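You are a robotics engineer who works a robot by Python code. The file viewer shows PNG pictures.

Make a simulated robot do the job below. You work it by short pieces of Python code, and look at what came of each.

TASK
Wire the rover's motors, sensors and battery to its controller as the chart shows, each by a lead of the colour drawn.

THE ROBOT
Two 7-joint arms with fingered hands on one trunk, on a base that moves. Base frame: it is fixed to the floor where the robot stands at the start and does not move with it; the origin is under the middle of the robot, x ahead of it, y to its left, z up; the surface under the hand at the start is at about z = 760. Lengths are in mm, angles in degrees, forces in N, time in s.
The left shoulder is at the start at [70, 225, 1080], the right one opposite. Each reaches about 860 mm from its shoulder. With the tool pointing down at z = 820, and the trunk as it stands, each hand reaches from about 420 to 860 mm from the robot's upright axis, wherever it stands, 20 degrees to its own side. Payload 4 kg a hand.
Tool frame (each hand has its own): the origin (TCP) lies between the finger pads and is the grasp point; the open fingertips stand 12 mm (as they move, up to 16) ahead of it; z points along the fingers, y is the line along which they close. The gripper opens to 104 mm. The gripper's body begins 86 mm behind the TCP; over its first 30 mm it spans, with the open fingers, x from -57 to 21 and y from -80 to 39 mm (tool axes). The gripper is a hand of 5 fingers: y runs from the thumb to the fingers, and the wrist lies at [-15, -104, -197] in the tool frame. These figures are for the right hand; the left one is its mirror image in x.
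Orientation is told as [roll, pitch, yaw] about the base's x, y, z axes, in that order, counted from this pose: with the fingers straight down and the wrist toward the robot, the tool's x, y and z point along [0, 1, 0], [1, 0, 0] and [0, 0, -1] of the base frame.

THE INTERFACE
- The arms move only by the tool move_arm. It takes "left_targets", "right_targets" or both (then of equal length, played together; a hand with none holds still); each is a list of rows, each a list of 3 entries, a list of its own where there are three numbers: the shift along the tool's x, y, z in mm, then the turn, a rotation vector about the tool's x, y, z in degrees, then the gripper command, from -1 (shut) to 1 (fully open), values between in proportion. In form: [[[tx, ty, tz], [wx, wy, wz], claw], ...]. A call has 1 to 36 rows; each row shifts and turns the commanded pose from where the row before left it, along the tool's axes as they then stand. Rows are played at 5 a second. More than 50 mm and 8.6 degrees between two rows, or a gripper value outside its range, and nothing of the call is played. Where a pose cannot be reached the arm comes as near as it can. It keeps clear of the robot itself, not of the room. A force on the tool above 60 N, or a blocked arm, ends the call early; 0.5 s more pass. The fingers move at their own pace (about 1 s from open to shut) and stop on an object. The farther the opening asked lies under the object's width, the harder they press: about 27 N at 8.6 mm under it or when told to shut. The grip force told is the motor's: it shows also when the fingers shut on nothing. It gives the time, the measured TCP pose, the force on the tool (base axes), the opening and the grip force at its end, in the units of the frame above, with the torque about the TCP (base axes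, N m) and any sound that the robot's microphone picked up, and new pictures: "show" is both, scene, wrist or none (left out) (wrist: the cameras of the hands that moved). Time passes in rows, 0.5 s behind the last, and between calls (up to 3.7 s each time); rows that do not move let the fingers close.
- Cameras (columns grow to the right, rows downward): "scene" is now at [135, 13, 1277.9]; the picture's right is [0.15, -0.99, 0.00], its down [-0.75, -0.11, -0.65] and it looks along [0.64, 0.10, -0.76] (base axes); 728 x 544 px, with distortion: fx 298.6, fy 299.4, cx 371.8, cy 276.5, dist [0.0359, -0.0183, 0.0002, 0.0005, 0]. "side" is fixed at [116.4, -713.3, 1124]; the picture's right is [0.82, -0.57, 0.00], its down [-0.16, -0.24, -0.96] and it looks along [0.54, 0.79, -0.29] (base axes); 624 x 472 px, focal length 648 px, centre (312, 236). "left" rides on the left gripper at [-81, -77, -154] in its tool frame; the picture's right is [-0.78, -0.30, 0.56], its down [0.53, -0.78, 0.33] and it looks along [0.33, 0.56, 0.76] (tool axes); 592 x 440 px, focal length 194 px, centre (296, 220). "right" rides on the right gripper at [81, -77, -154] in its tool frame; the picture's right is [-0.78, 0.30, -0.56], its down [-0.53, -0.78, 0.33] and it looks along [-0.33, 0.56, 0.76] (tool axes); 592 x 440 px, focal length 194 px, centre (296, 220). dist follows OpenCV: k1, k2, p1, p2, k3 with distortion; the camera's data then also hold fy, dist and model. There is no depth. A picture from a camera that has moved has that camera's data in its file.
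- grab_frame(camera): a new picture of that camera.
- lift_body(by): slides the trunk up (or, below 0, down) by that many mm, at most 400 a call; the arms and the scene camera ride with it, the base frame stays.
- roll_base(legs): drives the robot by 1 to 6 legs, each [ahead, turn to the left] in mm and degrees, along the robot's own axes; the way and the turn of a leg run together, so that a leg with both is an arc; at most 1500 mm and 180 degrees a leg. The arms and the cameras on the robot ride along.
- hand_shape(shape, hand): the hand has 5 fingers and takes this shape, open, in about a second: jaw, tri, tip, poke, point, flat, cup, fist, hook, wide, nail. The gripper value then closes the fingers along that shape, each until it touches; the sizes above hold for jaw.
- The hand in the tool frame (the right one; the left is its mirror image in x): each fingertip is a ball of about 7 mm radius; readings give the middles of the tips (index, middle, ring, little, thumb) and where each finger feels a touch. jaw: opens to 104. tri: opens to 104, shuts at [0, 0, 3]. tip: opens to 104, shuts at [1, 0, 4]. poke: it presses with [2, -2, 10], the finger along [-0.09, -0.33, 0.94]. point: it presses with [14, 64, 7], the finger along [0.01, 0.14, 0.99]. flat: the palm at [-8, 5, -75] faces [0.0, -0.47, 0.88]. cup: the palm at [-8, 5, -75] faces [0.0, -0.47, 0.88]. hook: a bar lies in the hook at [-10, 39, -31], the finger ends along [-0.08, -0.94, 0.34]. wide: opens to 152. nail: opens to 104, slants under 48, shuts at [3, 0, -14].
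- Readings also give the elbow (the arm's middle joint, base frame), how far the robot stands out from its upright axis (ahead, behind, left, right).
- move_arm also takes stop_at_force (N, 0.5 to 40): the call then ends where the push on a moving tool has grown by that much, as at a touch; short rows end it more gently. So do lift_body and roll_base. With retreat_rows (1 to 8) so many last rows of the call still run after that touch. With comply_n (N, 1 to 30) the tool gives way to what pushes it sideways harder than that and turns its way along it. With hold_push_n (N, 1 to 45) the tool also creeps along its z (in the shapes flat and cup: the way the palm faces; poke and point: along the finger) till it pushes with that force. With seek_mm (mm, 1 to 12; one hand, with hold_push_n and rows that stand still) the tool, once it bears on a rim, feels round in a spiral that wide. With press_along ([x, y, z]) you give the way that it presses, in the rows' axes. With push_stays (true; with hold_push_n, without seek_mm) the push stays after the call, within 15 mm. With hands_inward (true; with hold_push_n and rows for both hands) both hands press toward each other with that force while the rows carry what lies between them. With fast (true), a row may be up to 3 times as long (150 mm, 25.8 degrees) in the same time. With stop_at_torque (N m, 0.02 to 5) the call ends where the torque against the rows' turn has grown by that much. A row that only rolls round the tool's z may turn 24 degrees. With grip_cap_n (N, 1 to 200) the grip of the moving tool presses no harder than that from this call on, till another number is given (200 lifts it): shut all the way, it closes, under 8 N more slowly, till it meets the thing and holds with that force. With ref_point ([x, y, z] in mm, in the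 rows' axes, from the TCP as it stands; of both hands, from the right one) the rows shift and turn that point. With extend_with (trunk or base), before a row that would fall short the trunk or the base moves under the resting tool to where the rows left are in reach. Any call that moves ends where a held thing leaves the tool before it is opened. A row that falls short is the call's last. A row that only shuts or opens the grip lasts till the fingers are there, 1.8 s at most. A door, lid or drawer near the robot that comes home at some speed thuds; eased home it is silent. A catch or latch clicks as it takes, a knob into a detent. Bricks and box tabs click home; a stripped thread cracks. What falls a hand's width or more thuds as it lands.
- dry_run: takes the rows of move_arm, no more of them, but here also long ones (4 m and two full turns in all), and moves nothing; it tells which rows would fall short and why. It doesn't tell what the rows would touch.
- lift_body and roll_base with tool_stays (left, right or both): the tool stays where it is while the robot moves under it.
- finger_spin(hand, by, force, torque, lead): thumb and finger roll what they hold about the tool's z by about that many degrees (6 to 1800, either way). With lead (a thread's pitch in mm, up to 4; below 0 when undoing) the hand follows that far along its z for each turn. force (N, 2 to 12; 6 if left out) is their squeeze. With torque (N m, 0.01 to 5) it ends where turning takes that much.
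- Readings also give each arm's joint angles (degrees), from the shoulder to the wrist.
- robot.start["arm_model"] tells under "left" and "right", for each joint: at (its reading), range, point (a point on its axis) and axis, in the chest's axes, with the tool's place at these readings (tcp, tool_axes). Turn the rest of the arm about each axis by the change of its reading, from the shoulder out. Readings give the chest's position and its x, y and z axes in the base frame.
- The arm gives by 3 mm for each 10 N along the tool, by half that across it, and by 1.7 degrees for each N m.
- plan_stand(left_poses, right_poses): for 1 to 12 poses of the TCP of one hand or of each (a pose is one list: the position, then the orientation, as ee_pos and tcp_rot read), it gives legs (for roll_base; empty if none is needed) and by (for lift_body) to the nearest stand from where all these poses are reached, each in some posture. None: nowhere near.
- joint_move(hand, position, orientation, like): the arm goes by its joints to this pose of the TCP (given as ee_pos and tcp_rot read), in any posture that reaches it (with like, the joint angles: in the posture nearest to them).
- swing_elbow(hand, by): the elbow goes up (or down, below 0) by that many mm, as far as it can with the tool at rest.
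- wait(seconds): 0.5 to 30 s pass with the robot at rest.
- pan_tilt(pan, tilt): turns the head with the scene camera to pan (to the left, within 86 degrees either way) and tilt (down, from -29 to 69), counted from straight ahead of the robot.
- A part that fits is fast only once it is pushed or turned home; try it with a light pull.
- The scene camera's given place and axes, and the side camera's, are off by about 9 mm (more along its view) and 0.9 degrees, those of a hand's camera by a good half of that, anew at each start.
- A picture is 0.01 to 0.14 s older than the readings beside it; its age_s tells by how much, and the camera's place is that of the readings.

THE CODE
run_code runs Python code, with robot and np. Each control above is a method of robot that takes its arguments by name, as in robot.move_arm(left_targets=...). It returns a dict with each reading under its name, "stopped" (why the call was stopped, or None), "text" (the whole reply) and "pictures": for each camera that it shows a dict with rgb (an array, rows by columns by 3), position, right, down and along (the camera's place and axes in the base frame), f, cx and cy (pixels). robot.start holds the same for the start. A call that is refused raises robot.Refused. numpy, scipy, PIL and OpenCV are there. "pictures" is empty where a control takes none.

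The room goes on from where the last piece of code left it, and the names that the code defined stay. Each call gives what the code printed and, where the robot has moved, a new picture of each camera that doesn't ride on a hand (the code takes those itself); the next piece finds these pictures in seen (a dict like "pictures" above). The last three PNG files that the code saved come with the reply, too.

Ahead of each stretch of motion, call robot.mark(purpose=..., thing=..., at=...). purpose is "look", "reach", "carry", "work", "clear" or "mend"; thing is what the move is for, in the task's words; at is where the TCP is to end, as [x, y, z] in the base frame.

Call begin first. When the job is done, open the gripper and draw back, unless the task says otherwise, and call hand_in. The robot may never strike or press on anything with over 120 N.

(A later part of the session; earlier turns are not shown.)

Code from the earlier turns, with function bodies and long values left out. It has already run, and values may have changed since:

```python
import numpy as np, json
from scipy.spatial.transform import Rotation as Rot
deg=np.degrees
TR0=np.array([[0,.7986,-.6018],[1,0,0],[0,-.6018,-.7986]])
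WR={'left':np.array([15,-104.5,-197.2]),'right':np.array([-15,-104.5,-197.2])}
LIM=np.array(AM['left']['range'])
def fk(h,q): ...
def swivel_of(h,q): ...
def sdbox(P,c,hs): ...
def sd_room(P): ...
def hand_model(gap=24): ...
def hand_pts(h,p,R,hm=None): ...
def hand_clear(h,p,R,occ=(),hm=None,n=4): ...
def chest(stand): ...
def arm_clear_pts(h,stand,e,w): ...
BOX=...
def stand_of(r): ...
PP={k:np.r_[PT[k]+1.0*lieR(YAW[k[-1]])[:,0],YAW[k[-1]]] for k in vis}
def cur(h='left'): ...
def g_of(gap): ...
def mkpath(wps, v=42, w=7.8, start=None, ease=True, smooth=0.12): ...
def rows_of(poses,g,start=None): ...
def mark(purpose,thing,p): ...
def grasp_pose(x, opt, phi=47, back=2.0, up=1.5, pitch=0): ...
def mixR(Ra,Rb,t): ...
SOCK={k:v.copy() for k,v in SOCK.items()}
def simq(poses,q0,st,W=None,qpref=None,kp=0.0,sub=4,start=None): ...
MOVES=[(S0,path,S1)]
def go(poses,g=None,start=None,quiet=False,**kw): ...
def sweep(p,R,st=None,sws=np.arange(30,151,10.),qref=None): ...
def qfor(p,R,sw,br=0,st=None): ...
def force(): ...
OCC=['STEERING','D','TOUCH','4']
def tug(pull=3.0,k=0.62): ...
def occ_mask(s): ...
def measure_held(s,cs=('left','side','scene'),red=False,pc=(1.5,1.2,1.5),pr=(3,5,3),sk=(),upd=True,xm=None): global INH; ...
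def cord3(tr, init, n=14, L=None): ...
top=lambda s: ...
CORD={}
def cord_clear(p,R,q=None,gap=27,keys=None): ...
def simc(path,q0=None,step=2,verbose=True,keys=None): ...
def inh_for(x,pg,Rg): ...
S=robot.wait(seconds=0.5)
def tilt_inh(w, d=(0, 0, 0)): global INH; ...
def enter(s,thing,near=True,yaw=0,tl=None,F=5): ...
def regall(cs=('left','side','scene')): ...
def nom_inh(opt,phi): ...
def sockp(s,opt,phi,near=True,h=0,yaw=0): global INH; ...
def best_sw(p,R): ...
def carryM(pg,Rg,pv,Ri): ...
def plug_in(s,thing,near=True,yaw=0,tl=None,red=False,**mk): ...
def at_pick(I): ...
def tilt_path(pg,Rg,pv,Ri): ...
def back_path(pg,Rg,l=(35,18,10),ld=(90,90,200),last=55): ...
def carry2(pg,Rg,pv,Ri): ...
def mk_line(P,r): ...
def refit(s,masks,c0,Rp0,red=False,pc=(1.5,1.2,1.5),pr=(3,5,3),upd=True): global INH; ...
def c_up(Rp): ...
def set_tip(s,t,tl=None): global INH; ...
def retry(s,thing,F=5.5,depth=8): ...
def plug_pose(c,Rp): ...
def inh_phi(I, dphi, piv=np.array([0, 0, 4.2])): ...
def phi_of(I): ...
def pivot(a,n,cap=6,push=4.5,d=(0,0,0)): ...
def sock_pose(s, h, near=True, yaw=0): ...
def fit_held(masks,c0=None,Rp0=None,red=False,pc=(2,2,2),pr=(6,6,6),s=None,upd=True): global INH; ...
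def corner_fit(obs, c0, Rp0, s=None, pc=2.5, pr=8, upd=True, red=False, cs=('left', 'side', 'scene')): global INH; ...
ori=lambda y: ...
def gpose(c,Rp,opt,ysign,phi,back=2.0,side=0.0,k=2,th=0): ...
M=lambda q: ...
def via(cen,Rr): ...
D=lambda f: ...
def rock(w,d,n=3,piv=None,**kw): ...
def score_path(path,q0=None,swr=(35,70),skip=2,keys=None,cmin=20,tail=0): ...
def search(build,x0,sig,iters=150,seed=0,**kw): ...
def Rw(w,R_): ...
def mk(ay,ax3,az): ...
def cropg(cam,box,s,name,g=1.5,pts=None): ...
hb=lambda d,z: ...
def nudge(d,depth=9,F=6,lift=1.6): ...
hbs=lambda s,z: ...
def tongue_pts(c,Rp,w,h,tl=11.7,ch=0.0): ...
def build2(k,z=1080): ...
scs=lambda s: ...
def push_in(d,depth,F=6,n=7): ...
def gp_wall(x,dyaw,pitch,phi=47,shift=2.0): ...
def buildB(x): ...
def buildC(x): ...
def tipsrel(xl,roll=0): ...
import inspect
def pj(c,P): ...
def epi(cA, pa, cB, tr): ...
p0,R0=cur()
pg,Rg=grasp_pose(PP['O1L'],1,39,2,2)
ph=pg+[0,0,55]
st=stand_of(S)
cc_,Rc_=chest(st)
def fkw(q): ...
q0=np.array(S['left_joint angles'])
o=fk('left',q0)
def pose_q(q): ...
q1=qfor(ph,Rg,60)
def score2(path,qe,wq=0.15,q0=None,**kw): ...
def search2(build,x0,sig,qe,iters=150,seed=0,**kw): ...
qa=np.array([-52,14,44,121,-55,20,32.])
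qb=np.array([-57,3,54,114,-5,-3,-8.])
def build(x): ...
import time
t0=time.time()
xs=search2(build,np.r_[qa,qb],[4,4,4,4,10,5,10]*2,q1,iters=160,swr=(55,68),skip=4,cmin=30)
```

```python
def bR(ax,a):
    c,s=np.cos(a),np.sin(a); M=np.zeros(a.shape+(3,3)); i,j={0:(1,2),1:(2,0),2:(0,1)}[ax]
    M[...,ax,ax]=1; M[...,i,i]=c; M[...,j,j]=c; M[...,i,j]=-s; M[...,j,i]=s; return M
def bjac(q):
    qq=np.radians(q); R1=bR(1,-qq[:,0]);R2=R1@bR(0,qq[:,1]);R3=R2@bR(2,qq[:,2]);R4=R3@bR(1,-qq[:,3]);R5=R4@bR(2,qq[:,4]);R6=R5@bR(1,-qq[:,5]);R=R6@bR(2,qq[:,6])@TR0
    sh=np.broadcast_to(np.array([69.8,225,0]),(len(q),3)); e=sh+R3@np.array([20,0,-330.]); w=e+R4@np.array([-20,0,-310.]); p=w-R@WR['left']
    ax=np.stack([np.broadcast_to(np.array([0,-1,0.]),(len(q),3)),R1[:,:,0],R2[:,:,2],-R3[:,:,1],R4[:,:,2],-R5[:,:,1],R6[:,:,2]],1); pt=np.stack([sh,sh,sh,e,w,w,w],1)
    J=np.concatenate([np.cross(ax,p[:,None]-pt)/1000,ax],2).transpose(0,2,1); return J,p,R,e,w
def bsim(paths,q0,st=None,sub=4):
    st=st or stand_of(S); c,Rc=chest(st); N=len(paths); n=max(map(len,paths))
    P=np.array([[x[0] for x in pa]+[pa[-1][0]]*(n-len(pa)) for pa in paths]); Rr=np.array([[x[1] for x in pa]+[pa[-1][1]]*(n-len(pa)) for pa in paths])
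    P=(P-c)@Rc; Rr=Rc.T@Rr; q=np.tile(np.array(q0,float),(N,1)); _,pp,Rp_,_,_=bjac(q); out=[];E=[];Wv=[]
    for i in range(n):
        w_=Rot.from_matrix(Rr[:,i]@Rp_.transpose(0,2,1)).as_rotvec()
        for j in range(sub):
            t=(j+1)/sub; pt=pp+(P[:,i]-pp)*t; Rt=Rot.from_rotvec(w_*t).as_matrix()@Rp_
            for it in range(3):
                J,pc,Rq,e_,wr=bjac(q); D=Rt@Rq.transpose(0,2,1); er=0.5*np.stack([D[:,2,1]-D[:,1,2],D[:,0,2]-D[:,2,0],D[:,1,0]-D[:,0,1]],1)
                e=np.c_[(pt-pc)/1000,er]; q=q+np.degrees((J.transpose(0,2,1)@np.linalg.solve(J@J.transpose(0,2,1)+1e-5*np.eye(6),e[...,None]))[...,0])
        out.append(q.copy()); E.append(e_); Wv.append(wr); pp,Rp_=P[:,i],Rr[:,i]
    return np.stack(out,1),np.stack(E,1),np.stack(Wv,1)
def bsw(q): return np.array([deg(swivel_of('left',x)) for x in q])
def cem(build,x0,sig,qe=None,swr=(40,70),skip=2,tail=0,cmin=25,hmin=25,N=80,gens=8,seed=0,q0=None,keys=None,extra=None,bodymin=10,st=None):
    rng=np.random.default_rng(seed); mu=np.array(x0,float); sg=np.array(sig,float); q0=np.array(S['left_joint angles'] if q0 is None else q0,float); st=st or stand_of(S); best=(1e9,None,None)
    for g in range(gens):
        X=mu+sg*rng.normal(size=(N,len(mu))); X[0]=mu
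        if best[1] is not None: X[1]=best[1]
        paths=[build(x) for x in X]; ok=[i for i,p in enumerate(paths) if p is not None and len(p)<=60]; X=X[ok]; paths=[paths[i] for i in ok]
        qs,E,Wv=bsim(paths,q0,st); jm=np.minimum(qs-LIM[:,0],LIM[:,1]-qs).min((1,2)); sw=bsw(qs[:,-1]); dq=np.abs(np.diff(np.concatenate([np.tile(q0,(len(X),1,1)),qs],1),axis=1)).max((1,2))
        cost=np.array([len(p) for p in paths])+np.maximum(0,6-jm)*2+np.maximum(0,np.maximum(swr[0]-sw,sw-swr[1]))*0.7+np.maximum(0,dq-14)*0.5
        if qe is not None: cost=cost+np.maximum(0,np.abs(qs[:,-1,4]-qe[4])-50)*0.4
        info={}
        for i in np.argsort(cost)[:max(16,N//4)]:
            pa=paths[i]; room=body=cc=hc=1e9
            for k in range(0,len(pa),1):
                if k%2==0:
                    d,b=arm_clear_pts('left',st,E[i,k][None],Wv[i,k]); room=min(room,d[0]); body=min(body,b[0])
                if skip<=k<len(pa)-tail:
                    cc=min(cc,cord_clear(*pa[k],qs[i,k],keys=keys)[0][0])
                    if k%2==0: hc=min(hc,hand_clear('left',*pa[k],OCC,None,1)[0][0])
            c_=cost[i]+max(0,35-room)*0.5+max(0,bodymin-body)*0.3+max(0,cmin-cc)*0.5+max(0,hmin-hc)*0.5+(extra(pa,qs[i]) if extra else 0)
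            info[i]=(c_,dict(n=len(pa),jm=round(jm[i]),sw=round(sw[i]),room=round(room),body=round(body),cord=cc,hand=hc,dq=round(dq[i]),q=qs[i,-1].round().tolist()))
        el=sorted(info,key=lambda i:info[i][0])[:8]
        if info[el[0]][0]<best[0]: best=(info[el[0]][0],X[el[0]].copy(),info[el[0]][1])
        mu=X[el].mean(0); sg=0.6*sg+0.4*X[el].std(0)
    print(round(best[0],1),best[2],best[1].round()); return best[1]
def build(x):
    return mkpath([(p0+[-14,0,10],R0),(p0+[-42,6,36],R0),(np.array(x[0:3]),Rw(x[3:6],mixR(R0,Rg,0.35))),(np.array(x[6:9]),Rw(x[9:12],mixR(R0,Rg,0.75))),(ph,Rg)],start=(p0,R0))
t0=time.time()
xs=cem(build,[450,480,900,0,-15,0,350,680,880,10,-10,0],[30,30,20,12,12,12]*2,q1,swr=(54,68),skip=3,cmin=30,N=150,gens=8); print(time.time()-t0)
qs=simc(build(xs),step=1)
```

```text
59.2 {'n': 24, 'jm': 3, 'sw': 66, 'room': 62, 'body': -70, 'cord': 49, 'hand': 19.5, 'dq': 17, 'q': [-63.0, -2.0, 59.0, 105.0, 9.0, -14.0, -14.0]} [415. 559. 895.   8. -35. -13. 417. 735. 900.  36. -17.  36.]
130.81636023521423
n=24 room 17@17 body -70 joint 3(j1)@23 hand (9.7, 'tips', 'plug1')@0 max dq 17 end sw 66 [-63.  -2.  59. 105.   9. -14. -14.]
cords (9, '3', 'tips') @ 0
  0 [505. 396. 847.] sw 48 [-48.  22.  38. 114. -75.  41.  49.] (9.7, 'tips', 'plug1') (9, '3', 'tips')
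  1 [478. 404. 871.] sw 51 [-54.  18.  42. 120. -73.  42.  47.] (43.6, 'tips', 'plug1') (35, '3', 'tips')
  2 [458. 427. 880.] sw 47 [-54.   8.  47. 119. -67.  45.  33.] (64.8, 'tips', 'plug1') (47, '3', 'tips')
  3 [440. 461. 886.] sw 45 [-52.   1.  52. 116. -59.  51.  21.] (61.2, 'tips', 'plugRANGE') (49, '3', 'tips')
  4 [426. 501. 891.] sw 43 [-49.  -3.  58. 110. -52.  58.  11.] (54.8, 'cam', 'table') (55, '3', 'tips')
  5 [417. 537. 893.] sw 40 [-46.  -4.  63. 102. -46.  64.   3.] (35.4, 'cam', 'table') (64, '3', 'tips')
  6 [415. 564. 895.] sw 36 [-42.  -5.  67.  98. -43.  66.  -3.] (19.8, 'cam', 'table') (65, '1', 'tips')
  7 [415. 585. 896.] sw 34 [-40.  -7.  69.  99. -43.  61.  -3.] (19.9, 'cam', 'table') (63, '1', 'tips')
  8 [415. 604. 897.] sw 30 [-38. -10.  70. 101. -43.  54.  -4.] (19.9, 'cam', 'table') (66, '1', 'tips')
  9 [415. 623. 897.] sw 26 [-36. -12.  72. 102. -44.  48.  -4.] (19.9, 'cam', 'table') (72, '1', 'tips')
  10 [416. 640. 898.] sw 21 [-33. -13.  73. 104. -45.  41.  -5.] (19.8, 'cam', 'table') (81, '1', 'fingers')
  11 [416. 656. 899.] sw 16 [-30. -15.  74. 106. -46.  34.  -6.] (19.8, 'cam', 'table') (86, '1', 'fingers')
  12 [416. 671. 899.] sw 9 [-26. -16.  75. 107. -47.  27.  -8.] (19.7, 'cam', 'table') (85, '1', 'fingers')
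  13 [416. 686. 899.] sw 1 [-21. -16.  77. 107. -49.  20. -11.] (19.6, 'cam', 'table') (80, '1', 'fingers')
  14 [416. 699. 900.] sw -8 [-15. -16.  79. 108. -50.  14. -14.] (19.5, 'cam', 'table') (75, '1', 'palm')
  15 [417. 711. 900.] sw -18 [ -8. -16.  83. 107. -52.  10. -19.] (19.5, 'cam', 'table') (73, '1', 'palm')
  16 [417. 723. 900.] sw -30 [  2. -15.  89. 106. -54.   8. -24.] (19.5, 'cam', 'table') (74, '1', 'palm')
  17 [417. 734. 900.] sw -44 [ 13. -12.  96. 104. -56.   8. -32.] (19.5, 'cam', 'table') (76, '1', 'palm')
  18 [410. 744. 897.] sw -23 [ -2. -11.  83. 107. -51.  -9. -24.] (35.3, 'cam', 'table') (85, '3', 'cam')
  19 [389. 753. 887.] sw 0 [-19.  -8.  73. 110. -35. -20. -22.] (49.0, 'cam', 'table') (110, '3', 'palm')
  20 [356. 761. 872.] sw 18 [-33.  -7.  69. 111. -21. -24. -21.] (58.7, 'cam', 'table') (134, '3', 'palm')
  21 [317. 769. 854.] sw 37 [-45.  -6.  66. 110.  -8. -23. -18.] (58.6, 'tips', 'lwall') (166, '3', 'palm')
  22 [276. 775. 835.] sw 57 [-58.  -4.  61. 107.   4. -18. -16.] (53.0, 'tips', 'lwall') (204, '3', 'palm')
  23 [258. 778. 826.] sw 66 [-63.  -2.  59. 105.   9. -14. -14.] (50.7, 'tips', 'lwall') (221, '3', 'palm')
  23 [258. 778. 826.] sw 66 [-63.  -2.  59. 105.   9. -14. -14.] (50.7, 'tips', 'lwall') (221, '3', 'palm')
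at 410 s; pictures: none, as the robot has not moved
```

```python
def bswv(E,Wv):
    sh=np.array([69.8,225,0]); a=Wv-sh; a=a/np.linalg.norm(a,axis=-1,keepdims=True); n1=np.array([-0.3,0,-1.]); n1=n1-a*(a@n1)[...,None]; n1/=np.linalg.norm(n1,axis=-1,keepdims=True); n2=np.cross(a,n1)
    return np.degrees(np.arctan2(((E-sh)*n2).sum(-1),((E-sh)*n1).sum(-1)))
def bbody(E,Wv):
    sh=np.array([69.8,225,0]); t=np.array([0.5,0.75,1.0])[:,None]; P=np.concatenate([sh+(E[...,None,:]-sh)*t,E[...,None,:]+(Wv-E)[...,None,:]*np.array([0.25,0.5])[:,None]],-2)
    return (sdbox(P.reshape(-1,3),np.array([-10,0,-250]),np.array([120,160,370])).reshape(P.shape[:-1])-np.array([55,55,62,50,50])).min(-1)
def quick_cords(pa,skip,tail,keys=None):
    Cs=np.vstack([CORD[k][::2] for k in CORD if not keys or k in keys]); return Cs
from scipy.spatial import cKDTree
_H=hand_pts('left',np.zeros(3),np.eye(3),hand_model(27)); HP=np.vstack([v[0] for v in _H.values()]); HR=np.concatenate([np.broadcast_to(v[1],len(v[0])) for v in _H.values()]); print(HP.shape)
def cem(build,x0,sig,qe=None,swr=(40,70),skip=2,tail=0,cmin=25,hmin=25,N=100,gens=8,seed=0,q0=None,keys=None,extra=None,bodymin=10,st=None,swall=(20,100)):
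    rng=np.random.default_rng(seed); mu=np.array(x0,float); sg=np.array(sig,float); q0=np.array(S['left_joint angles'] if q0 is None else q0,float); st=st or stand_of(S); best=(1e9,None,None)
    tree=cKDTree(np.vstack([CORD[k] for k in CORD if not keys or k in keys])); c,Rc=chest(st)
    for g in range(gens):
        X=mu+sg*rng.normal(size=(N,len(mu))); X[0]=mu
        if best[1] is not None: X[1]=best[1]
        paths=[build(x) for x in X]; ok=[i for i,p in enumerate(paths) if p is not None and len(p)<=70]; X=X[ok]; paths=[paths[i] for i in ok]
        qs,E,Wv=bsim(paths,q0,st,sub=3); jm=np.minimum(qs-LIM[:,0],LIM[:,1]-qs).min((1,2)); sws=bswv(E,Wv); sw=sws[:,-1]; dq=np.abs(np.diff(np.concatenate([np.tile(q0,(len(X),1,1)),qs],1),axis=1)).max((1,2)); body=bbody(E,Wv).min(1)
        cost=np.array([len(p) for p in paths])+np.maximum(0,5-jm)*2+np.maximum(0,np.maximum(swr[0]-sw,sw-swr[1]))*0.7+np.maximum(0,dq-14)*0.5+np.maximum(0,bodymin-body)*0.4+np.maximum(0,swall[0]-sws.min(1))*0.5+np.maximum(0,sws.max(1)-swall[1])*0.5
        if qe is not None: cost=cost+np.maximum(0,np.abs(qs[:,-1,4]-qe[4])-50)*0.4
        info={}
        for i in np.argsort(cost)[:max(16,N//3)]:
            pa=paths[i]; n=len(pa); ks=list(range(skip,n-tail)); Pw=np.array([pa[k][0]+HP@pa[k][1].T for k in ks]); fo=(E[i,ks][:,None]+(Wv[i,ks]-E[i,ks])[:,None]*np.linspace(0,1,8)[:,None])@Rc.T+c
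            cc=min((tree.query(Pw)[0]-HR-2).min(),(tree.query(fo)[0]-44).min()); Pf=Pw.reshape(-1,3); ds=list(sd_room(Pf).values())+[sdbox(Pf,*b) for b in BOX.values()]+[sdbox(Pf,SOCK[s]+[0,0,18],np.array([8,8.5,18])) for s in OCC]
            hc=(np.min(ds,0).reshape(Pw.shape[:2])-HR).min(); room=min(arm_clear_pts('left',st,E[i,k][None],Wv[i,k])[0][0] for k in range(0,n,3))
            c_=cost[i]+max(0,35-room)*0.5+max(0,cmin-cc)*0.5+max(0,hmin-hc)*0.5+(extra(pa,qs[i]) if extra else 0)
            info[i]=(c_,dict(n=n,jm=round(jm[i]),sw=round(sw[i]),swr=(round(sws[i].min()),round(sws[i].max())),room=round(room),body=round(body[i]),cord=round(cc),hand=round(hc),dq=round(dq[i]),q=qs[i,-1].round().tolist()))
        el=sorted(info,key=lambda i:info[i][0])[:max(6,N//12)]
        if info[el[0]][0]<best[0]: best=(info[el[0]][0],X[el[0]].copy(),info[el[0]][1])
        mu=X[el].mean(0); sg=0.65*sg+0.35*X[el].std(0)
    print(round(best[0],1),best[2],best[1].round()); return best[1]
def build(x):
    return mkpath([(p0+[-14,0,10],R0),(p0+[-42,6,36],R0),pose_q(x[:7]),pose_q(x[7:14]),(ph,Rg)],start=(p0,R0))
t0=time.time()
xs=cem(build,[-57,6,50,126,-60,25,30,-59,0,58,114,-25,-10,0],[3,5,5,4,12,8,12]*2,q1,swr=(54,68),skip=3,cmin=30,N=150,gens=8,swall=(38,72),bodymin=0); print(time.time()-t0)
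qs=simc(build(xs),step=1)
```

```text
(159, 3)
41.0 {'n': 31, 'jm': 0, 'sw': 69, 'swr': (39, 69), 'room': 154, 'body': 5, 'cord': 30, 'hand': 43, 'dq': 13, 'q': [-66.0, -1.0, 56.0, 105.0, 0.0, -14.0, -4.0]} [-59.   4.  52. 120. -81.  28. -13. -52.   7.  63. 115. -77. -27. -13.]
34.56602215766907
n=31 room 154@30 body 5 joint 0(j1)@30 hand (9.4, 'tips', 'plug1')@0 max dq 13 end sw 69 [-66.  -1.  56. 105.   0. -14.  -4.]
cords (8, '3', 'tips') @ 0
  0 [505. 396. 846.] sw 48 [-48.  22.  38. 114. -75.  41.  48.] (9.4, 'tips', 'plug1') (8, '3', 'tips')
  1 [480. 403. 870.] sw 52 [-54.  20.  42. 120. -75.  41.  49.] (41.1, 'tips', 'plug1') (35, '3', 'tips')
  2 [474. 414. 878.] sw 53 [-57.  18.  43. 123. -79.  39.  46.] (48.5, 'tips', 'plug1') (42, '1', 'tips')
  3 [470. 427. 883.] sw 54 [-59.  17.  44. 125. -83.  37.  42.] (54.9, 'tips', 'plug1') (47, '1', 'tips')
  4 [467. 442. 886.] sw 55 [-60.  15.  45. 126. -86.  35.  38.] (61.9, 'tips', 'plug1') (52, '3', 'tips')
  5 [465. 460. 889.] sw 55 [-61.  13.  46. 126. -88.  34.  32.] (60.8, 'tips', 'plugRANGE') (50, '3', 'tips')
  6 [463. 479. 891.] sw 55 [-61.  11.  47. 126. -89.  32.  24.] (59.1, 'tips', 'plugRANGE') (50, '3', 'tips')
  7 [461. 499. 894.] sw 55 [-61.   9.  48. 125. -89.  31.  16.] (49.7, 'tips', 'plugRANGE') (40, '3', 'tips')
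  8 [459. 519. 897.] sw 55 [-60.   7.  49. 123. -87.  30.   6.] (45.3, 'tips', 'plugRANGE') (34, '3', 'tips')
  9 [456. 540. 902.] sw 53 [-59.   5.  51. 121. -85.  30.  -5.] (50.0, 'tips', 'plugRANGE') (32, '1', 'tips')
  10 [452. 561. 908.] sw 51 [-57.   2.  54. 120. -82.  29. -14.] (63.9, 'tips', 'plugRANGE') (30, '1', 'tips')
  11 [448. 586. 923.] sw 47 [-55.  -2.  56. 120. -80.  26. -17.] (70.9, 'tips', 'plugEDGE') (38, '1', 'tips')
  12 [443. 617. 944.] sw 44 [-52.  -4.  60. 119. -79.  23. -19.] (90.1, 'fingers', 'plugEDGE') (60, '1', 'tips')
  13 [437. 650. 970.] sw 42 [-51.  -4.  64. 119. -78.  20. -20.] (113.7, 'fingers', 'plugEDGE') (87, '1', 'curled')
  14 [432. 683. 998.] sw 40 [-49.  -4.  67. 119. -77.  15. -18.] (136.1, 'fingers', 'plugEDGE') (116, '1', 'curled')
  15 [ 425.  714. 1026.] sw 39 [-48.  -2.  69. 118. -79.  10. -16.] (109.7, 'tips', 'lwall') (135, '1', 'palm')
  16 [ 419.  741. 1050.] sw 42 [-51.   1.  69. 117. -80.  -0. -11.] (84.5, 'tips', 'lwall') (154, '1', 'palm')
  17 [ 412.  761. 1069.] sw 45 [-53.   4.  67. 117. -76. -11. -13.] (65.7, 'tips', 'lwall') (172, '1', 'palm')
  18 [ 404.  773. 1080.] sw 41 [-49.   4.  67. 116. -75. -17. -16.] (55.3, 'tips', 'lwall') (182, '1', 'palm')
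  19 [ 396.  776. 1082.] sw 39 [-48.   4.  66. 117. -70. -23. -20.] (51.9, 'tips', 'lwall') (188, '1', 'palm')
  20 [ 387.  776. 1078.] sw 44 [-52.   5.  65. 120. -56. -28. -24.] (51.8, 'tips', 'lwall') (194, '1', 'palm')
  21 [ 376.  776. 1070.] sw 47 [-56.   5.  64. 123. -46. -32. -24.] (51.7, 'tips', 'lwall') (195, '1', 'palm')
  22 [ 365.  777. 1057.] sw 50 [-58.   4.  64. 125. -38. -34. -23.] (51.1, 'tips', 'lwall') (197, '1', 'palm')
  23 [ 353.  777. 1040.] sw 52 [-60.   3.  64. 126. -32. -36. -21.] (50.4, 'tips', 'lwall') (198, '1', 'palm')
  24 [ 340.  777. 1019.] sw 54 [-62.   2.  64. 126. -26. -35. -18.] (50.0, 'tips', 'lwall') (199, '1', 'palm')
  25 [327. 777. 993.] sw 56 [-63.   1.  64. 125. -20. -34. -16.] (49.7, 'tips', 'lwall') (201, '1', 'palm')
  26 [312. 778. 963.] sw 58 [-64.  -0.  63. 123. -15. -31. -13.] (49.6, 'tips', 'lwall') (205, '1', 'palm')
  27 [297. 778. 929.] sw 61 [-65.  -1.  62. 120. -11. -28. -10.] (49.7, 'tips', 'lwall') (210, '1', 'palm')
  28 [281. 778. 890.] sw 64 [-65.  -2.  60. 115.  -6. -23.  -7.] (50.0, 'tips', 'lwall') (211, '3', 'palm')
  29 [265. 778. 847.] sw 67 [-66.  -1.  58. 109.  -2. -17.  -5.] (50.4, 'tips', 'lwall') (217, '3', 'palm')
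  30 [258. 778. 826.] sw 69 [-66.  -1.  56. 105.   0. -14.  -4.] (50.7, 'tips', 'lwall') (221, '3', 'palm')
  30 [258. 778. 826.] sw 69 [-66.  -1.  56. 105.   0. -14.  -4.] (50.7, 'tips', 'lwall') (221, '3', 'palm')
at 410 s; pictures: none, as the robot has not moved
```

```python
def show(nm,p,R,sws=(40,60,80),st=None):
    print(nm,p.round(),'z',R[:,2].round(2),'y',R[:,1].round(2)); sweep(p,R,st=st,sws=np.array(sws,float))
show('O1L opt2',*grasp_pose(PP['O1L'],2,40,2,2))
show('RL opt1',*grasp_pose(PP['RL'],1,45,2,2))
show('A opt2 near',*sockp('A',2,38,True))
show('A opt2 far',*sockp('A',2,40,False),sws=(60,80,100))
show('PUSHER 1 near',*sockp('PUSHER',1,38,True))
show('PUSHER 2 far',*sockp('PUSHER',2,42,False))
show('PUSHER 2 near',*sockp('PUSHER',2,35,True),sws=(60,80,100))
show('PUSHER 1 near -90',*sockp('PUSHER',1,38,True,0,-90))
for dz in (60,120,200):
    st2=list(stand_of(S)); st2[3]+=dz
    show('O1R opt2 +%d'%dz,*grasp_pose(PP['O1R'],2,42,2,2),st=tuple(st2),sws=(20,40,60,80))
```

```text
O1L opt2 [258. 778. 771.] z [-0.    0.77 -0.64] y [-1. -0.  0.]
  sw 40 room 76 body 67 [ -37.   20.   46.   86.  -11. -103. -179.] [169. 103.   1.]
  sw 60 room 76 body 89 [ -47.   31.   35.   86.    6. -103. -165.] [-174.  103.   15.]
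  sw 80 room 76 body 111 [ -55.   42.   25.   86.   24. -100. -151.] [-156.  100.   29.]
RL opt1 [666. 767. 771.] z [ 0.01  0.71 -0.71] y [ 1.   -0.02  0.  ]
  sw 40 room 111 body 119 [ -9.  46.  27.  53.   2. -30.  -2.] [-178.   30.  178.]
  sw 60 room 111 body 131 [-14.  55.  12.  53.   3. -29.  16.] [-177.   29. -164.]
  sw 80 room 111 body 141 [-15.  63.  -5.  53.   5. -29.  35.] [-175.   29. -145.]
A opt2 near [589. 390. 831.] z [-0.    0.62 -0.79] y [1. 0. 0.]
  sw 40 room 43 body 96 [ -7.  36.  -6. 112. -16. -91.  28.] [ 164.   91. -152.]
  sw 60 room 53 body 123 [ -2.  52. -21. 112.  -4. -94.  45.] [ 176.   94. -135.]
  sw 80 room 58 body 140 [ 16.  65. -48. 112.   7. -93.  62.] [-173.   93. -118.]
A opt2 far [586. 398. 830.] z [ 0.   -0.64 -0.77] y [-1. -0.  0.]
  sw 60 room 94 body 132 [  25.   58.  -24.   48.  101. -113.  172.] [-79. 113.  -8.]
  sw 80 room 94 body 139 [  35.   64.  -51.   48.  118. -105.  169.] [-62. 105. -11.]
  sw 100 room 94 body 142 [ 53.  67. -85.  48. 136. -98. 164.] [-44.  98. -16.]
PUSHER 1 near [578. 133. 827.] z [-0.   -0.62 -0.79] y [ 1. -0.  0.]
  sw 40 room 36 body 92 [ -7.  35.  -9. 110.  24. -44.  64.] [-156.   44. -116.]
  sw 60 room 45 body 119 [ -1.  50. -26. 110.  17. -38.  88.] [-163.   38.  -92.]
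  sw 80 room 49 body 136 [ 18.  62. -53. 110.   5. -35. 115.] [-175.   35.  -65.]
PUSHER 2 far [575. 133. 826.] z [ 0.   -0.67 -0.74] y [-1. -0.  0.]
  sw 40 room 70 body 93 [  32.   34.  -22.   64.   92. -103. -159.] [-88. 103.  21.]
  sw 60 room 100 body 109 [  39.   43.  -44.   64.  108.  -92. -161.] [-72.  92.  19.]
  sw 80 room 105 body 119 [  51.   48.  -70.   64.  125.  -83. -166.] [-55.  83.  14.]
PUSHER 2 near [578. 125. 827.] z [ 0.    0.57 -0.82] y [ 1. -0.  0.]
  sw 60 room 4 body 74 [  39.   25.  -62.   90.   -0. -112.   60.] [ 180.  112. -120.]
  sw 80 room 41 body 90 [  54.   29.  -83.   90.   19. -110.   75.] [-161.  110. -105.]
  sw 100 room 50 body 97 [  69.   28. -105.   90.   36. -103.   89.] [-144.  103.  -91.]
PUSHER 1 near -90 [581. 128. 827.] z [-0.62 -0.   -0.79] y [ 0. -1.  0.]
  sw 40 room 45 body 89 [ 42.  30. -28.  47.  90. -95. -52.] [-90.  95. 128.]
  sw 60 room 71 body 100 [ 47.  36. -50.  47. 108. -87. -53.] [-72.  87. 127.]
  sw 80 room 71 body 108 [ 56.  39. -74.  47. 127. -79. -57.] [-53.  79. 123.]
O1R opt2 +60 [257. 371. 771.] z [-0.   -0.74 -0.67] y [ 1.   -0.01  0.  ]
  sw 20 room 88 body -100 [-32. -21.  71.  96.  83. -84. -51.] [-97.  84. 129.]
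  sw 40 room 88 body -50 [-45. -14.  52.  96.  96. -69. -51.] [-84.  69. 129.]
  sw 60 room 88 body 1 [-55.  -4.  37.  96. 111. -54. -55.] [-69.  54. 125.]
  sw 80 room 88 body 35 [-63.   8.  23.  96. 131. -41. -66.] [-49.  41. 114.]
O1R opt2 +120 [257. 371. 771.] z [-0.   -0.74 -0.67] y [ 1.   -0.01  0.  ]
  sw 20 room 88 body -69 [-31. -16.  65.  81.  86. -77. -60.] [-94.  77. 120.]
  sw 40 room 88 body -31 [-42.  -9.  47.  81. 101. -64. -61.] [-79.  64. 119.]
  sw 60 room 88 body 17 [-50.   1.  31.  81. 119. -51. -66.] [-61.  51. 114.]
  sw 80 room 88 body 45 [-55.  13.  16.  81. 142. -41. -78.] [-38.  41. 102.]
O1R opt2 +200 [257. 371. 771.] z [-0.   -0.74 -0.67] y [ 1.   -0.01  0.  ]
  sw 20 room 88 body -11 [-27.  -5.  58.  55.  94. -71. -75.] [-86.  71. 105.]
  sw 40 room 88 body 17 [-34.   1.  40.  55. 113. -62. -78.] [-67.  62. 102.]
  sw 60 room 88 body 34 [-38.   8.  23.  55. 134. -54. -84.] [-46.  54.  96.]
  sw 80 room 88 body 53 [-41.  17.   5.  55. 158. -48. -94.] [-22.  48.  86.]
at 410 s; pictures: none, as the robot has not moved
```

```python
from scipy.optimize import least_squares
def via_b(P,q5,q6,rs,sw,qi=(-56,3,54,116)):
    q=np.r_[qi,q5,q6,rs-q5].astype(float); Pc=Rc_.T@(np.array(P,float)-cc_)
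    for it in range(6):
        def f(a):
            qq=np.r_[a,q[4:]]; return np.r_[fk('left',qq)[0]-Pc,3*(deg(swivel_of('left',qq))-sw)]
        f0=f(q[:4]); J=np.array([(f(q[:4]+d)-f0)/0.01 for d in np.eye(4)*0.01]).T; q[:4]-=np.clip(np.linalg.lstsq(J,f0,rcond=None)[0],-20,20)
        if np.abs(f0).max()<1: break
    return pose_q(q)
def build(x):
    return mkpath([(p0+[-14,0,10],R0),(p0+[-42,6,36],R0),via_b(x[:3],*x[3:7]),via_b(x[7:10],*x[10:14]),(ph,Rg)],start=(p0,R0))
x0=[420,520,915,-42,28,-24,52, 310,730,880,-35,-16,-12,55]
qs=simc(build(x0),step=2)
t0=time.time()
xs=cem(build,x0,[15,20,12,8,5,5,5]*2,q1,swr=(54,66),skip=3,cmin=30,N=100,gens=10,swall=(38,72),bodymin=0); print(time.time()-t0)
qs=simc(build(xs),step=1)
```

```text
n=17 room 154@16 body -45 joint -11(j1)@16 hand (9.2, 'tips', 'plug1')@0 max dq 11 end sw 88 [-77.   9.  45. 105. -38. -20.  48.]
cords (8, '3', 'tips') @ 0
  0 [506. 396. 846.] sw 48 [-48.  22.  38. 114. -75.  41.  48.] (9.2, 'tips', 'plug1') (8, '3', 'tips')
  2 [463. 418. 885.] sw 50 [-56.  11.  44. 123. -72.  38.  46.] (61.6, 'tips', 'plug1') (51, '3', 'tips')
  4 [442. 465. 907.] sw 46 [-56.  -2.  51. 125. -66.  36.  39.] (75.6, 'tips', 'plugRANGE') (64, '3', 'tips')
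  6 [421. 518. 915.] sw 40 [-51. -12.  58. 123. -58.  36.  31.] (90.1, 'tips', 'plugRANGE') (78, '3', 'tips')
  8 [394. 574. 912.] sw 44 [-53. -15.  60. 124. -61.  25.  36.] (101.6, 'cam', 'table') (83, '1', 'tips')
  10 [365. 637. 904.] sw 51 [-57. -13.  58. 122. -64.   9.  45.] (101.0, 'cam', 'table') (121, '3', 'tips')
  12 [333. 697. 891.] sw 64 [-65.  -5.  51. 119. -59. -13.  49.] (94.1, 'cam', 'table') (160, '1', 'fingers')
  14 [294. 747. 867.] sw 76 [-72.   2.  48. 114. -45. -23.  47.] (80.6, 'tips', 'lwall') (190, '3', 'fingers')
  16 [258. 778. 826.] sw 88 [-77.   9.  45. 105. -38. -20.  48.] (50.7, 'tips', 'lwall') (221, '3', 'palm')
  16 [258. 778. 826.] sw 88 [-77.   9.  45. 105. -38. -20.  48.] (50.7, 'tips', 'lwall') (221, '3', 'palm')
53.3 {'n': 21, 'jm': -5, 'sw': 78, 'swr': (38, 78), 'room': 133, 'body': 7, 'cord': 40, 'hand': 32, 'dq': 13, 'q': [-71.0, 3.0, 51.0, 105.0, -22.0, -16.0, 25.0]} [439. 559. 899. -36.  60. -35.  56. 339. 795. 897. -53. -30. -28.  48.]
47.231513261795044
n=21 room 133@7 body 6 joint -5(j1)@20 hand (9.7, 'tips', 'plug1')@0 max dq 13 end sw 78 [-71.   3.  51. 105. -22. -16.  25.]
cords (9, '3', 'tips') @ 0
  0 [505. 396. 847.] sw 48 [-49.  22.  38. 114. -75.  41.  49.] (9.7, 'tips', 'plug1') (9, '3', 'tips')
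  1 [478. 405. 872.] sw 51 [-54.  18.  42. 119. -73.  42.  47.] (43.5, 'tips', 'plug1') (36, '3', 'tips')
  2 [464. 435. 883.] sw 48 [-54.  11.  48. 118. -66.  47.  35.] (63.4, 'tips', 'plug1') (48, '3', 'tips')
  3 [454. 481. 892.] sw 47 [-52.   7.  55. 112. -58.  54.  24.] (51.7, 'tips', 'plugRANGE') (40, '3', 'tips')
  4 [446. 530. 898.] sw 45 [-49.   6.  61. 104. -52.  62.  15.] (64.0, 'tips', 'plugRANGE') (40, '1', 'tips')
  5 [437. 565. 899.] sw 43 [-47.   5.  65.  98. -48.  66.   9.] (57.0, 'cam', 'table') (49, '1', 'tips')
  6 [428. 594. 899.] sw 43 [-47.   2.  67.  99. -48.  61.  10.] (57.9, 'cam', 'table') (55, '1', 'tips')
  7 [420. 624. 899.] sw 42 [-47.   0.  69.  99. -48.  56.  10.] (58.7, 'cam', 'table') (71, '1', 'tips')
  8 [412. 653. 899.] sw 42 [-46.  -1.  71.  99. -49.  51.  11.] (59.3, 'cam', 'table') (91, '3', 'tips')
  9 [405. 681. 899.] sw 40 [-46.  -2.  72. 100. -50.  44.  13.] (59.7, 'cam', 'table') (111, '3', 'fingers')
  10 [398. 707. 899.] sw 39 [-45.  -3.  73. 100. -52.  37.  14.] (59.9, 'cam', 'table') (128, '3', 'fingers')
  11 [391. 731. 898.] sw 38 [-44.  -3.  73. 101. -54.  29.  16.] (59.9, 'cam', 'table') (141, '3', 'fingers')
  12 [383. 752. 898.] sw 38 [-44.  -4.  72. 102. -56.  21.  19.] (59.7, 'cam', 'table') (148, '3', 'fingers')
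  13 [374. 770. 898.] sw 38 [-45.  -3.  70. 103. -58.  10.  22.] (51.5, 'tips', 'lwall') (155, '3', 'palm')
  14 [364. 783. 898.] sw 41 [-47.  -2.  66. 104. -58.  -2.  24.] (40.3, 'tips', 'lwall') (161, '3', 'palm')
  15 [353. 792. 897.] sw 44 [-49.   0.  62. 106. -55. -15.  23.] (34.0, 'tips', 'lwall') (167, '3', 'palm')
  16 [340. 795. 897.] sw 43 [-49.   1.  59. 107. -51. -25.  20.] (31.9, 'tips', 'lwall') (171, '3', 'palm')
  17 [322. 794. 888.] sw 55 [-57.   2.  57. 109. -39. -27.  19.] (33.2, 'tips', 'lwall') (184, '3', 'palm')
  18 [298. 790. 866.] sw 65 [-64.   3.  55. 109. -30. -24.  21.] (37.7, 'tips', 'lwall') (197, '3', 'palm')
  19 [270. 782. 838.] sw 74 [-69.   3.  52. 106. -24. -18.  24.] (45.9, 'tips', 'lwall') (213, '3', 'palm')
  20 [258. 778. 826.] sw 78 [-71.   3.  51. 105. -22. -16.  25.] (50.7, 'tips', 'lwall') (221, '3', 'palm')
  20 [258. 778. 826.] sw 78 [-71.   3.  51. 105. -22. -16.  25.] (50.7, 'tips', 'lwall') (221, '3', 'palm')
at 410 s; pictures: none, as the robot has not moved
```

```python
path=build([440,530,915,-42,30,-24,55, 325,740,880,-30,-18,-12,52])
qs=simc(path,step=2)
print(robot.dry_run(left_targets=rows_of(path,g_of(26)))['text'][:600])
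for dz in (60,100):
    st2=list(stand_of(S)); st2[3]+=dz; st2=tuple(st2)
    show('O1L +%d'%dz,pg,Rg,sws=(40,50,60,70,80,90),st=st2); show('A',*sockp('A',1,39,True),st=st2); show('PUSHER',*sockp('PUSHER',2,42,False),st=st2)
```

```text
n=17 room 154@16 body -16 joint -11(j1)@16 hand (9.4, 'tips', 'plug1')@0 max dq 13 end sw 89 [-77.   9.  44. 105. -39. -20.  50.]
cords (8, '3', 'tips') @ 0
  0 [505. 396. 846.] sw 48 [-48.  22.  38. 114. -75.  41.  48.] (9.4, 'tips', 'plug1') (8, '3', 'tips')
  2 [467. 424. 888.] sw 49 [-56.  11.  45. 123. -72.  39.  45.] (60.9, 'tips', 'plug1') (49, '1', 'tips')
  4 [451. 491. 911.] sw 45 [-54.   0.  54. 122. -64.  39.  37.] (70.0, 'tips', 'plugRANGE') (58, '3', 'tips')
  6 [431. 553. 915.] sw 42 [-51.  -7.  60. 120. -60.  35.  33.] (86.6, 'tips', 'plugRANGE') (59, '1', 'tips')
  8 [407. 610. 910.] sw 46 [-53.  -9.  61. 120. -63.  22.  40.] (91.0, 'tips', 'plugEDGE') (76, '1', 'tips')
  10 [380. 666. 902.] sw 55 [-59.  -6.  57. 119. -67.   3.  50.] (99.1, 'cam', 'table') (121, '1', 'fingers')
  12 [347. 716. 889.] sw 68 [-68.   2.  49. 117. -56. -19.  51.] (92.5, 'cam', 'table') (152, '3', 'fingers')
  14 [304. 755. 866.] sw 78 [-73.   6.  47. 113. -44. -26.  49.] (72.8, 'tips', 'lwall') (184, '3', 'palm')
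  16 [258. 778. 826.] sw 89 [-77.   9.  44. 105. -39. -20.  50.] (50.7, 'tips', 'lwall') (221, '3', 'palm')
  16 [258. 778. 826.] sw 89 [-77.   9.  44. 105. -39. -20.  50.] (50.7, 'tips', 'lwall') (221, '3', 'palm')
left hand would fall short: row 5, 6, 7, 8, 9, 10, 11, 12, 13, 14, 15, 16, 17 (row 5: joint 4 at its end (1 is at the shoulder); short by 11.0 mm and 2.0 degrees; the last pose is in reach with the trunk moved by 200.0 mm; with extend_with the robot looks for a place from which the rows are in reach)
left fingertips at the last pose, as now bent (base frame): [[219.0, 222.0, 1053.0], [272.0, 228.0, 1091.0], [273.0, 240.0, 1104.0], [275.0, 250.0, 1112.0], [214.0, 211.0, 1074.0]]
O1L +60 [258. 778. 771.] z [-0.    0.78 -0.63] y [1. 0. 0.]
  sw 40 room 103 body -6 [ -41.   -5.   68.   84.   72.   -9. -100.] [-108.    9.   80.]
  sw 50 room 103 body 12 [-47.  -2.  60.  84.  41.  -3. -61.] [-139.    3.  119.]
  sw 60 room 103 body 21 [-52.   2.  52.  84. -66.  -5.  53.] [ 114.    5. -127.]
  sw 70 room 103 body 31 [-57.   6.  45.  84. -74. -12.  69.] [ 106.   12. -111.]
  sw 80 room 103 body 43 [-61.  11.  38.  84. -74. -18.  76.] [ 106.   18. -104.]
  sw 90 room 103 body 55 [-65.  16.  31.  84. -72. -25.  82.] [108.  25. -98.]
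A [589. 398. 830.] z [ 0.   -0.63 -0.78] y [1. 0. 0.]
  sw 40 room 164 body 94 [-25.  33.  29.  86.  85. -44.  -7.] [-95.  44. 173.]
  sw 60 room 164 body 116 [-32.  45.  18.  86. 100. -30.  -8.] [-80.  30. 172.]
  sw 80 room 164 body 135 [-36.  58.   7.  86. 127. -17. -22.] [-53.  17. 158.]
PUSHER [575. 133. 826.] z [ 0.   -0.67 -0.74] y [-1. -0.  0.]
  sw 40 room 63 body 85 [  33.   30.  -25.   51.   88. -100. -169.] [-92. 100.  11.]
  sw 60 room 99 body 99 [  39.   37.  -46.   51.  106.  -91. -171.] [-74.  91.   9.]
  sw 80 room 105 body 108 [  48.   41.  -70.   51.  124.  -83. -174.] [-56.  83.   6.]
O1L +100 [258. 778. 771.] z [-0.    0.78 -0.63] y [1. 0. 0.]
  sw 40 room 103 body 10 [ -39.   -2.   65.   74.  124.   -6. -152.] [-56.   6.  28.]
  sw 50 room 103 body 20 [ -44.    1.   56.   74. -156.   -4.  136.] [ 24.   4. -44.]
  sw 60 room 103 body 28 [ -48.    4.   48.   74. -110.   -9.   97.] [ 70.   9. -83.]
  sw 70 room 103 body 38 [-53.   9.  41.  74. -96. -15.  91.] [ 84.  15. -89.]
  sw 80 room 103 body 48 [-56.  13.  33.  74. -87. -21.  90.] [ 93.  21. -90.]
  sw 90 room 103 body 60 [-59.  18.  26.  74. -81. -27.  92.] [ 99.  27. -88.]
A [589. 398. 830.] z [ 0.   -0.63 -0.78] y [1. 0. 0.]
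  sw 40 room 164 body 92 [-22.  33.  25.  78.  89. -41. -16.] [-91.  41. 164.]
  sw 60 room 164 body 114 [-27.  44.  12.  78. 107. -28. -19.] [-73.  28. 161.]
  sw 80 room 164 body 132 [-28.  56.  -3.  78. 140. -17. -38.] [-40.  17. 142.]
PUSHER [575. 133. 826.] z [ 0.   -0.67 -0.74] y [-1. -0.  0.]
  sw 40 room 66 body 80 [  35.   27.  -27.   39.   86.  -97. -178.] [-94.  97.   2.]
  sw 60 room 95 body 90 [  40.   32.  -48.   39.  105.  -90. -179.] [-75.  90.   1.]
  sw 80 room 105 body 97 [ 47.  35. -71.  39. 124. -84. 179.] [-56.  84.  -1.]
at 410 s; pictures: scene, side
```

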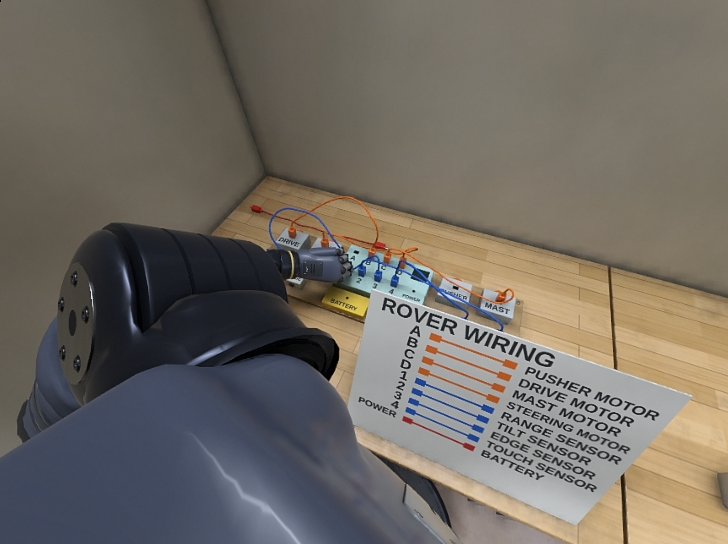

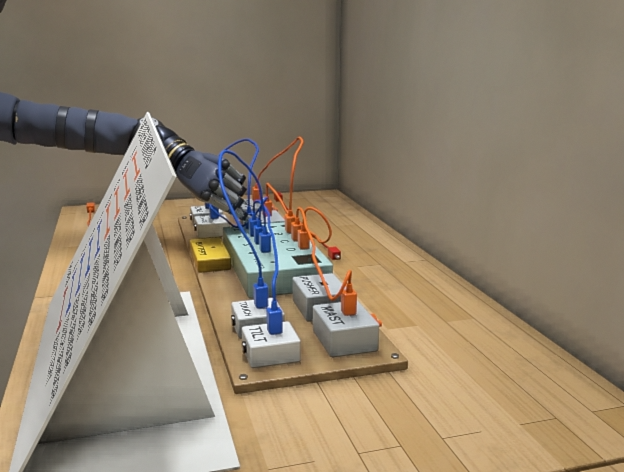

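```python
import types
def names(f,seen=None):
    seen=seen if seen is not None else set()
    def walk(co):
        for n in co.co_names:
            if n in globals() and n not in seen:
                seen.add(n)
                if isinstance(globals()[n],types.FunctionType): walk(globals()[n].__code__)
        for k in co.co_consts:
            if isinstance(k,types.CodeType): walk(k)
    walk(f.__code__); return seen
allu=set()
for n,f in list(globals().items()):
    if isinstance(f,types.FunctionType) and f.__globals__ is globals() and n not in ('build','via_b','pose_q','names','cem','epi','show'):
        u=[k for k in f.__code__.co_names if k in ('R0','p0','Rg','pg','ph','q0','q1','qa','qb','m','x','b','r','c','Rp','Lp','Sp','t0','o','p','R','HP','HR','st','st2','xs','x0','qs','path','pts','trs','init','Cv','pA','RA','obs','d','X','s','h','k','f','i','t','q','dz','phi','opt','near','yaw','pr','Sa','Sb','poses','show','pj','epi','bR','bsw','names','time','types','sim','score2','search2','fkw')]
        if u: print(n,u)
print(cur()); print(p0,R0)
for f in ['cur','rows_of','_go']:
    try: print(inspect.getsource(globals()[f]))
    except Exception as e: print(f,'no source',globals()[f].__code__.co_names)
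```

```text
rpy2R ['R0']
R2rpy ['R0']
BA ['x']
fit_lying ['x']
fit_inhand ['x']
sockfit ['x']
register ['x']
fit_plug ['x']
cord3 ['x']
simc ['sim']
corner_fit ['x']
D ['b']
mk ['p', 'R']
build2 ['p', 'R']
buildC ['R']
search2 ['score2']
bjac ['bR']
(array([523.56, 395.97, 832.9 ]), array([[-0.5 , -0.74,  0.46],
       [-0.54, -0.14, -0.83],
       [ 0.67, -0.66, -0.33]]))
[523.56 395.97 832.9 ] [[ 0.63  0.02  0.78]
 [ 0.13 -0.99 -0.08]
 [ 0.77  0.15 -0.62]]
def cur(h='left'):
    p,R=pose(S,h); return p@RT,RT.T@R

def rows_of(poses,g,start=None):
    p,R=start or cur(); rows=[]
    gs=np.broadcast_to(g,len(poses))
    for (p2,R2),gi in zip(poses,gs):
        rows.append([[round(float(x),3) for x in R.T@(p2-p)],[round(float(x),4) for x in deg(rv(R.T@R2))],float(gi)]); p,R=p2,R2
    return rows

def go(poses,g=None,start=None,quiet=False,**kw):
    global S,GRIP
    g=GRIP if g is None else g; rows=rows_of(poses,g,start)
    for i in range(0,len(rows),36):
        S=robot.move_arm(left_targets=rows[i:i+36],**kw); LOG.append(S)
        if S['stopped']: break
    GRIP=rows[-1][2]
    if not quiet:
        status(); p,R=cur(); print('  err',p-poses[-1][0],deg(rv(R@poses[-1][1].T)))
at 410 s; pictures: none, as the robot has not moved
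```

```python
Rs0=R0.copy(); R0=np.array([[0,1,0],[1,0,0],[0,0,-1.]])
print(cur()[1]-Rs0)
def build(x):
    return mkpath([(p0+[-14,0,10],Rs0),(p0+[-42,6,36],Rs0),via_b(x[:3],*x[3:7]),via_b(x[7:10],*x[10:14]),(ph,Rg)],start=(p0,Rs0))
for x0 in ([440,530,915,-42,30,-24,55, 325,740,880,-30,-18,-12,52],[450,540,925,-35,36,-24,58, 335,750,900,-15,-25,-12,55],[450,540,925,-30,40,-24,58, 335,750,900,5,-30,-12,55]):
    path=build(x0); qs=simc(path,step=3)
    print(robot.dry_run(left_targets=rows_of(path,g_of(26)))['text'][:400])
```

```text
[[0. 0. 0.]
 [0. 0. 0.]
 [0. 0. 0.]]
n=17 room 154@16 body -16 joint -11(j1)@16 hand (9.4, 'tips', 'plug1')@0 max dq 13 end sw 89 [-77.   9.  44. 105. -39. -20.  50.]
cords (8, '3', 'tips') @ 0
  0 [505. 396. 846.] sw 48 [-48.  22.  38. 114. -75.  41.  48.] (9.4, 'tips', 'plug1') (8, '3', 'tips')
  3 [458. 456. 901.] sw 48 [-56.   5.  50. 123. -68.  39.  41.] (67.4, 'tips', 'plugRANGE') (57, '3', 'tips')
  6 [431. 553. 915.] sw 42 [-51.  -7.  60. 120. -60.  35.  33.] (86.6, 'tips', 'plugRANGE') (59, '1', 'tips')
  9 [394. 639. 907.] sw 49 [-55.  -8.  60. 119. -65.  14.  45.] (100.7, 'cam', 'table') (99, '1', 'fingers')
  12 [347. 716. 889.] sw 68 [-68.   2.  49. 117. -56. -19.  51.] (92.5, 'cam', 'table') (152, '3', 'fingers')
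  15 [272. 771. 839.] sw 86 [-76.   8.  45. 108. -40. -22.  49.] (57.2, 'tips', 'lwall') (209, '3', 'palm')
  16 [258. 778. 826.] sw 89 [-77.   9.  44. 105. -39. -20.  50.] (50.7, 'tips', 'lwall') (221, '3', 'palm')
every row is in reach
left fingertips at the last pose, as now bent (base frame): [[503.0, 656.0, 821.0], [477.0, 620.0, 869.0], [475.0, 626.0, 886.0], [477.0, 629.0, 898.0], [481.0, 664.0, 824.0]]
n=18 room 154@17 body 5 joint -15(j1)@15 hand (9.1, 'tips', 'plug1')@0 max dq 16 end sw 92 [-79.  11.  43. 105. -42. -22.  54.]
cords (8, '3', 'tips') @ 0
  0 [506. 396. 846.] sw 48 [-48.  22.  38. 114. -75.  41.  48.] (9.1, 'tips', 'plug1') (8, '3', 'tips')
  3 [462. 469. 910.] sw 47 [-54.   6.  53. 121. -64.  43.  37.] (67.9, 'tips', 'plugRANGE') (58, '3', 'tips')
  6 [439. 574. 925.] sw 43 [-51.  -3.  64. 116. -57.  40.  30.] (89.6, 'tips', 'plugEDGE') (54, '1', 'tips')
  9 [406. 656. 920.] sw 52 [-57.  -3.  62. 117. -65.  17.  45.] (111.2, 'tips', 'plugEDGE') (101, '1', 'fingers')
  12 [365. 723. 909.] sw 80 [-77.  11.  47. 118. -52. -24.  52.] (101.1, 'tips', 'lwall') (147, '1', 'fingers')
  15 [303. 765. 875.] sw 89 [-81.  13.  45. 114. -38. -31.  51.] (62.8, 'tips', 'lwall') (190, '3', 'palm')
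  17 [258. 778. 826.] sw 92 [-79.  11.  43. 105. -42. -22.  54.] (50.7, 'tips', 'lwall') (221, '3', 'palm')
every row is in reach
left fingertips at the last pose, as now bent (base frame): [[503.0, 656.0, 821.0], [477.0, 620.0, 869.0], [475.0, 626.0, 886.0], [476.0, 629.0, 898.0], [481.0, 664.0, 824.0]]
n=18 room 154@17 body 9 joint -24(j1)@14 hand (9.6, 'tips', 'plug1')@0 max dq 17 end sw 95 [-81.  13.  41. 105. -45. -24.  60.]
cords (9, '3', 'tips') @ 0
  0 [505. 396. 846.] sw 48 [-48.  22.  38. 114. -75.  41.  48.] (9.6, 'tips', 'plug1') (9, '3', 'tips')
  3 [462. 470. 910.] sw 45 [-53.   5.  54. 119. -62.  45.  34.] (67.7, 'tips', 'plugRANGE') (58, '3', 'tips')
  6 [438. 575. 925.] sw 42 [-50.  -3.  65. 114. -54.  43.  28.] (89.0, 'tips', 'plugEDGE') (55, '1', 'tips')
  9 [407. 655. 920.] sw 56 [-60.  -1.  61. 117. -64.  17.  46.] (110.3, 'tips', 'plugEDGE') (101, '1', 'fingers')
  12 [366. 721. 909.] sw 92 [-86.  18.  46. 119. -47. -26.  55.] (101.6, 'tips', 'lwall') (146, '1', 'fingers')
  15 [304. 765. 876.] sw 99 [-88.  20.  42. 114. -35. -34.  55.] (62.9, 'tips', 'lwall') (189, '3', 'palm')
  17 [258. 778. 826.] sw 95 [-81.  13.  41. 105. -45. -24.  60.] (50.7, 'tips', 'lwall') (221, '3', 'palm')
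every row is in reach
left fingertips at the last pose, as now bent (base frame): [[503.0, 656.0, 821.0], [477.0, 620.0, 869.0], [475.0, 625.0, 886.0], [476.0, 629.0, 898.0], [480.0, 663.0, 824.0]]
at 410 s; pictures: scene, side
```

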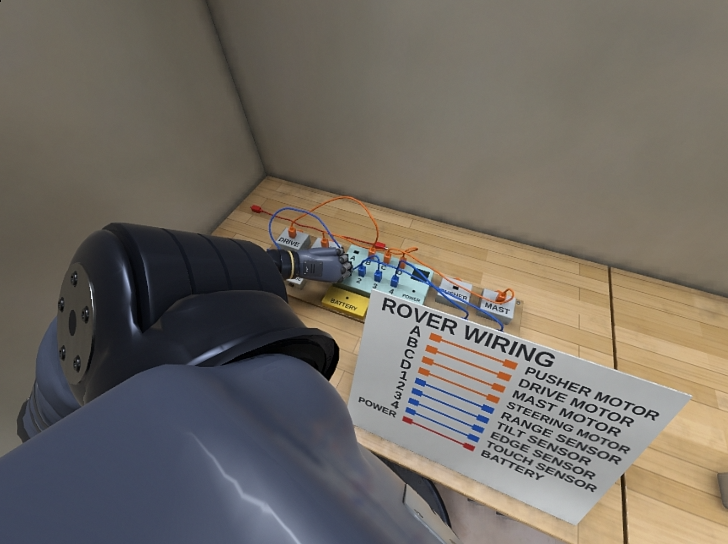

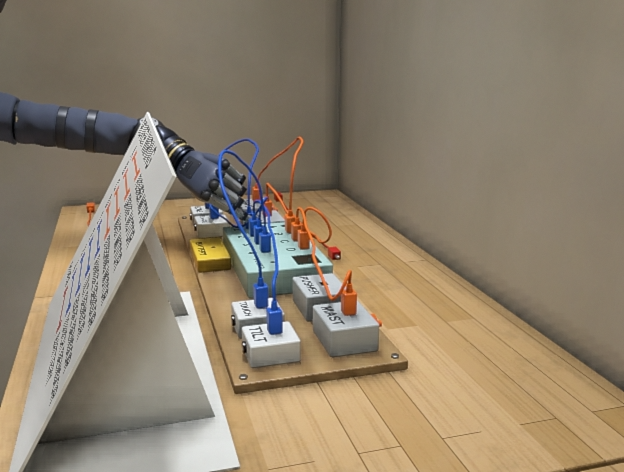

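```python
x0=[450,540,925,-35,36,-24,58, 335,750,900,-25,-20,-12,52]
p,R=cur()
mark('work','blue lead in socket 1',p+[0,0,-2])
go([(p+[0,-0.5,-3],R),(p+[0,-1,-5.5],R)],quiet=True); print(force(),cur()[0])
p0,Rs0=cur(); path=build(x0); qs=simc(path,verbose=False)
mark('clear','blue lead in socket 1',path[1][0])
go([(p0+[0,0,1],Rs0),(p0+[0,0,2.5],Rs0)]+path[:2],g_of(24),quiet=True); print(S['stopped'],force())
mark('reach','orange lead for A - PUSHER',pg)
go(path[2:],g_of(28))
```

```text
[-1.99 -1.61  5.  ] [524.79 396.06 832.  ]
n=18 room 153@0 body -0 joint -11(j1)@17 hand (7.7, 'tips', 'plug1')@0 max dq 13 end sw 89 [-77.   9.  45. 105. -39. -20.  49.]
cords (6, '3', 'tips') @ 0
None [-0.38  0.19  1.4 ]
t 417.1 stop: None | p [258.77 775.7  824.  ] F [-0.54  0.03  0.2 ] Tq [ 0.01  0.04 -0.03] gap 28.6 gf 0.0 
  q [-66.7, 0.2, 55.0, 105.0, -5.6, -13.8, 3.7] sw 71 arm clear 154 chest z 1237.0 tips [0.7, 21.0, 4.1] [-0.3, -21.9, 3.2]
   left joints allow a turn about the tool's z of : [0.0, -20.0]
  err [ 1.26 -2.14 -2.08] [ 0.   -0.4  -0.27]
at 417 s; pictures: scene, side
```

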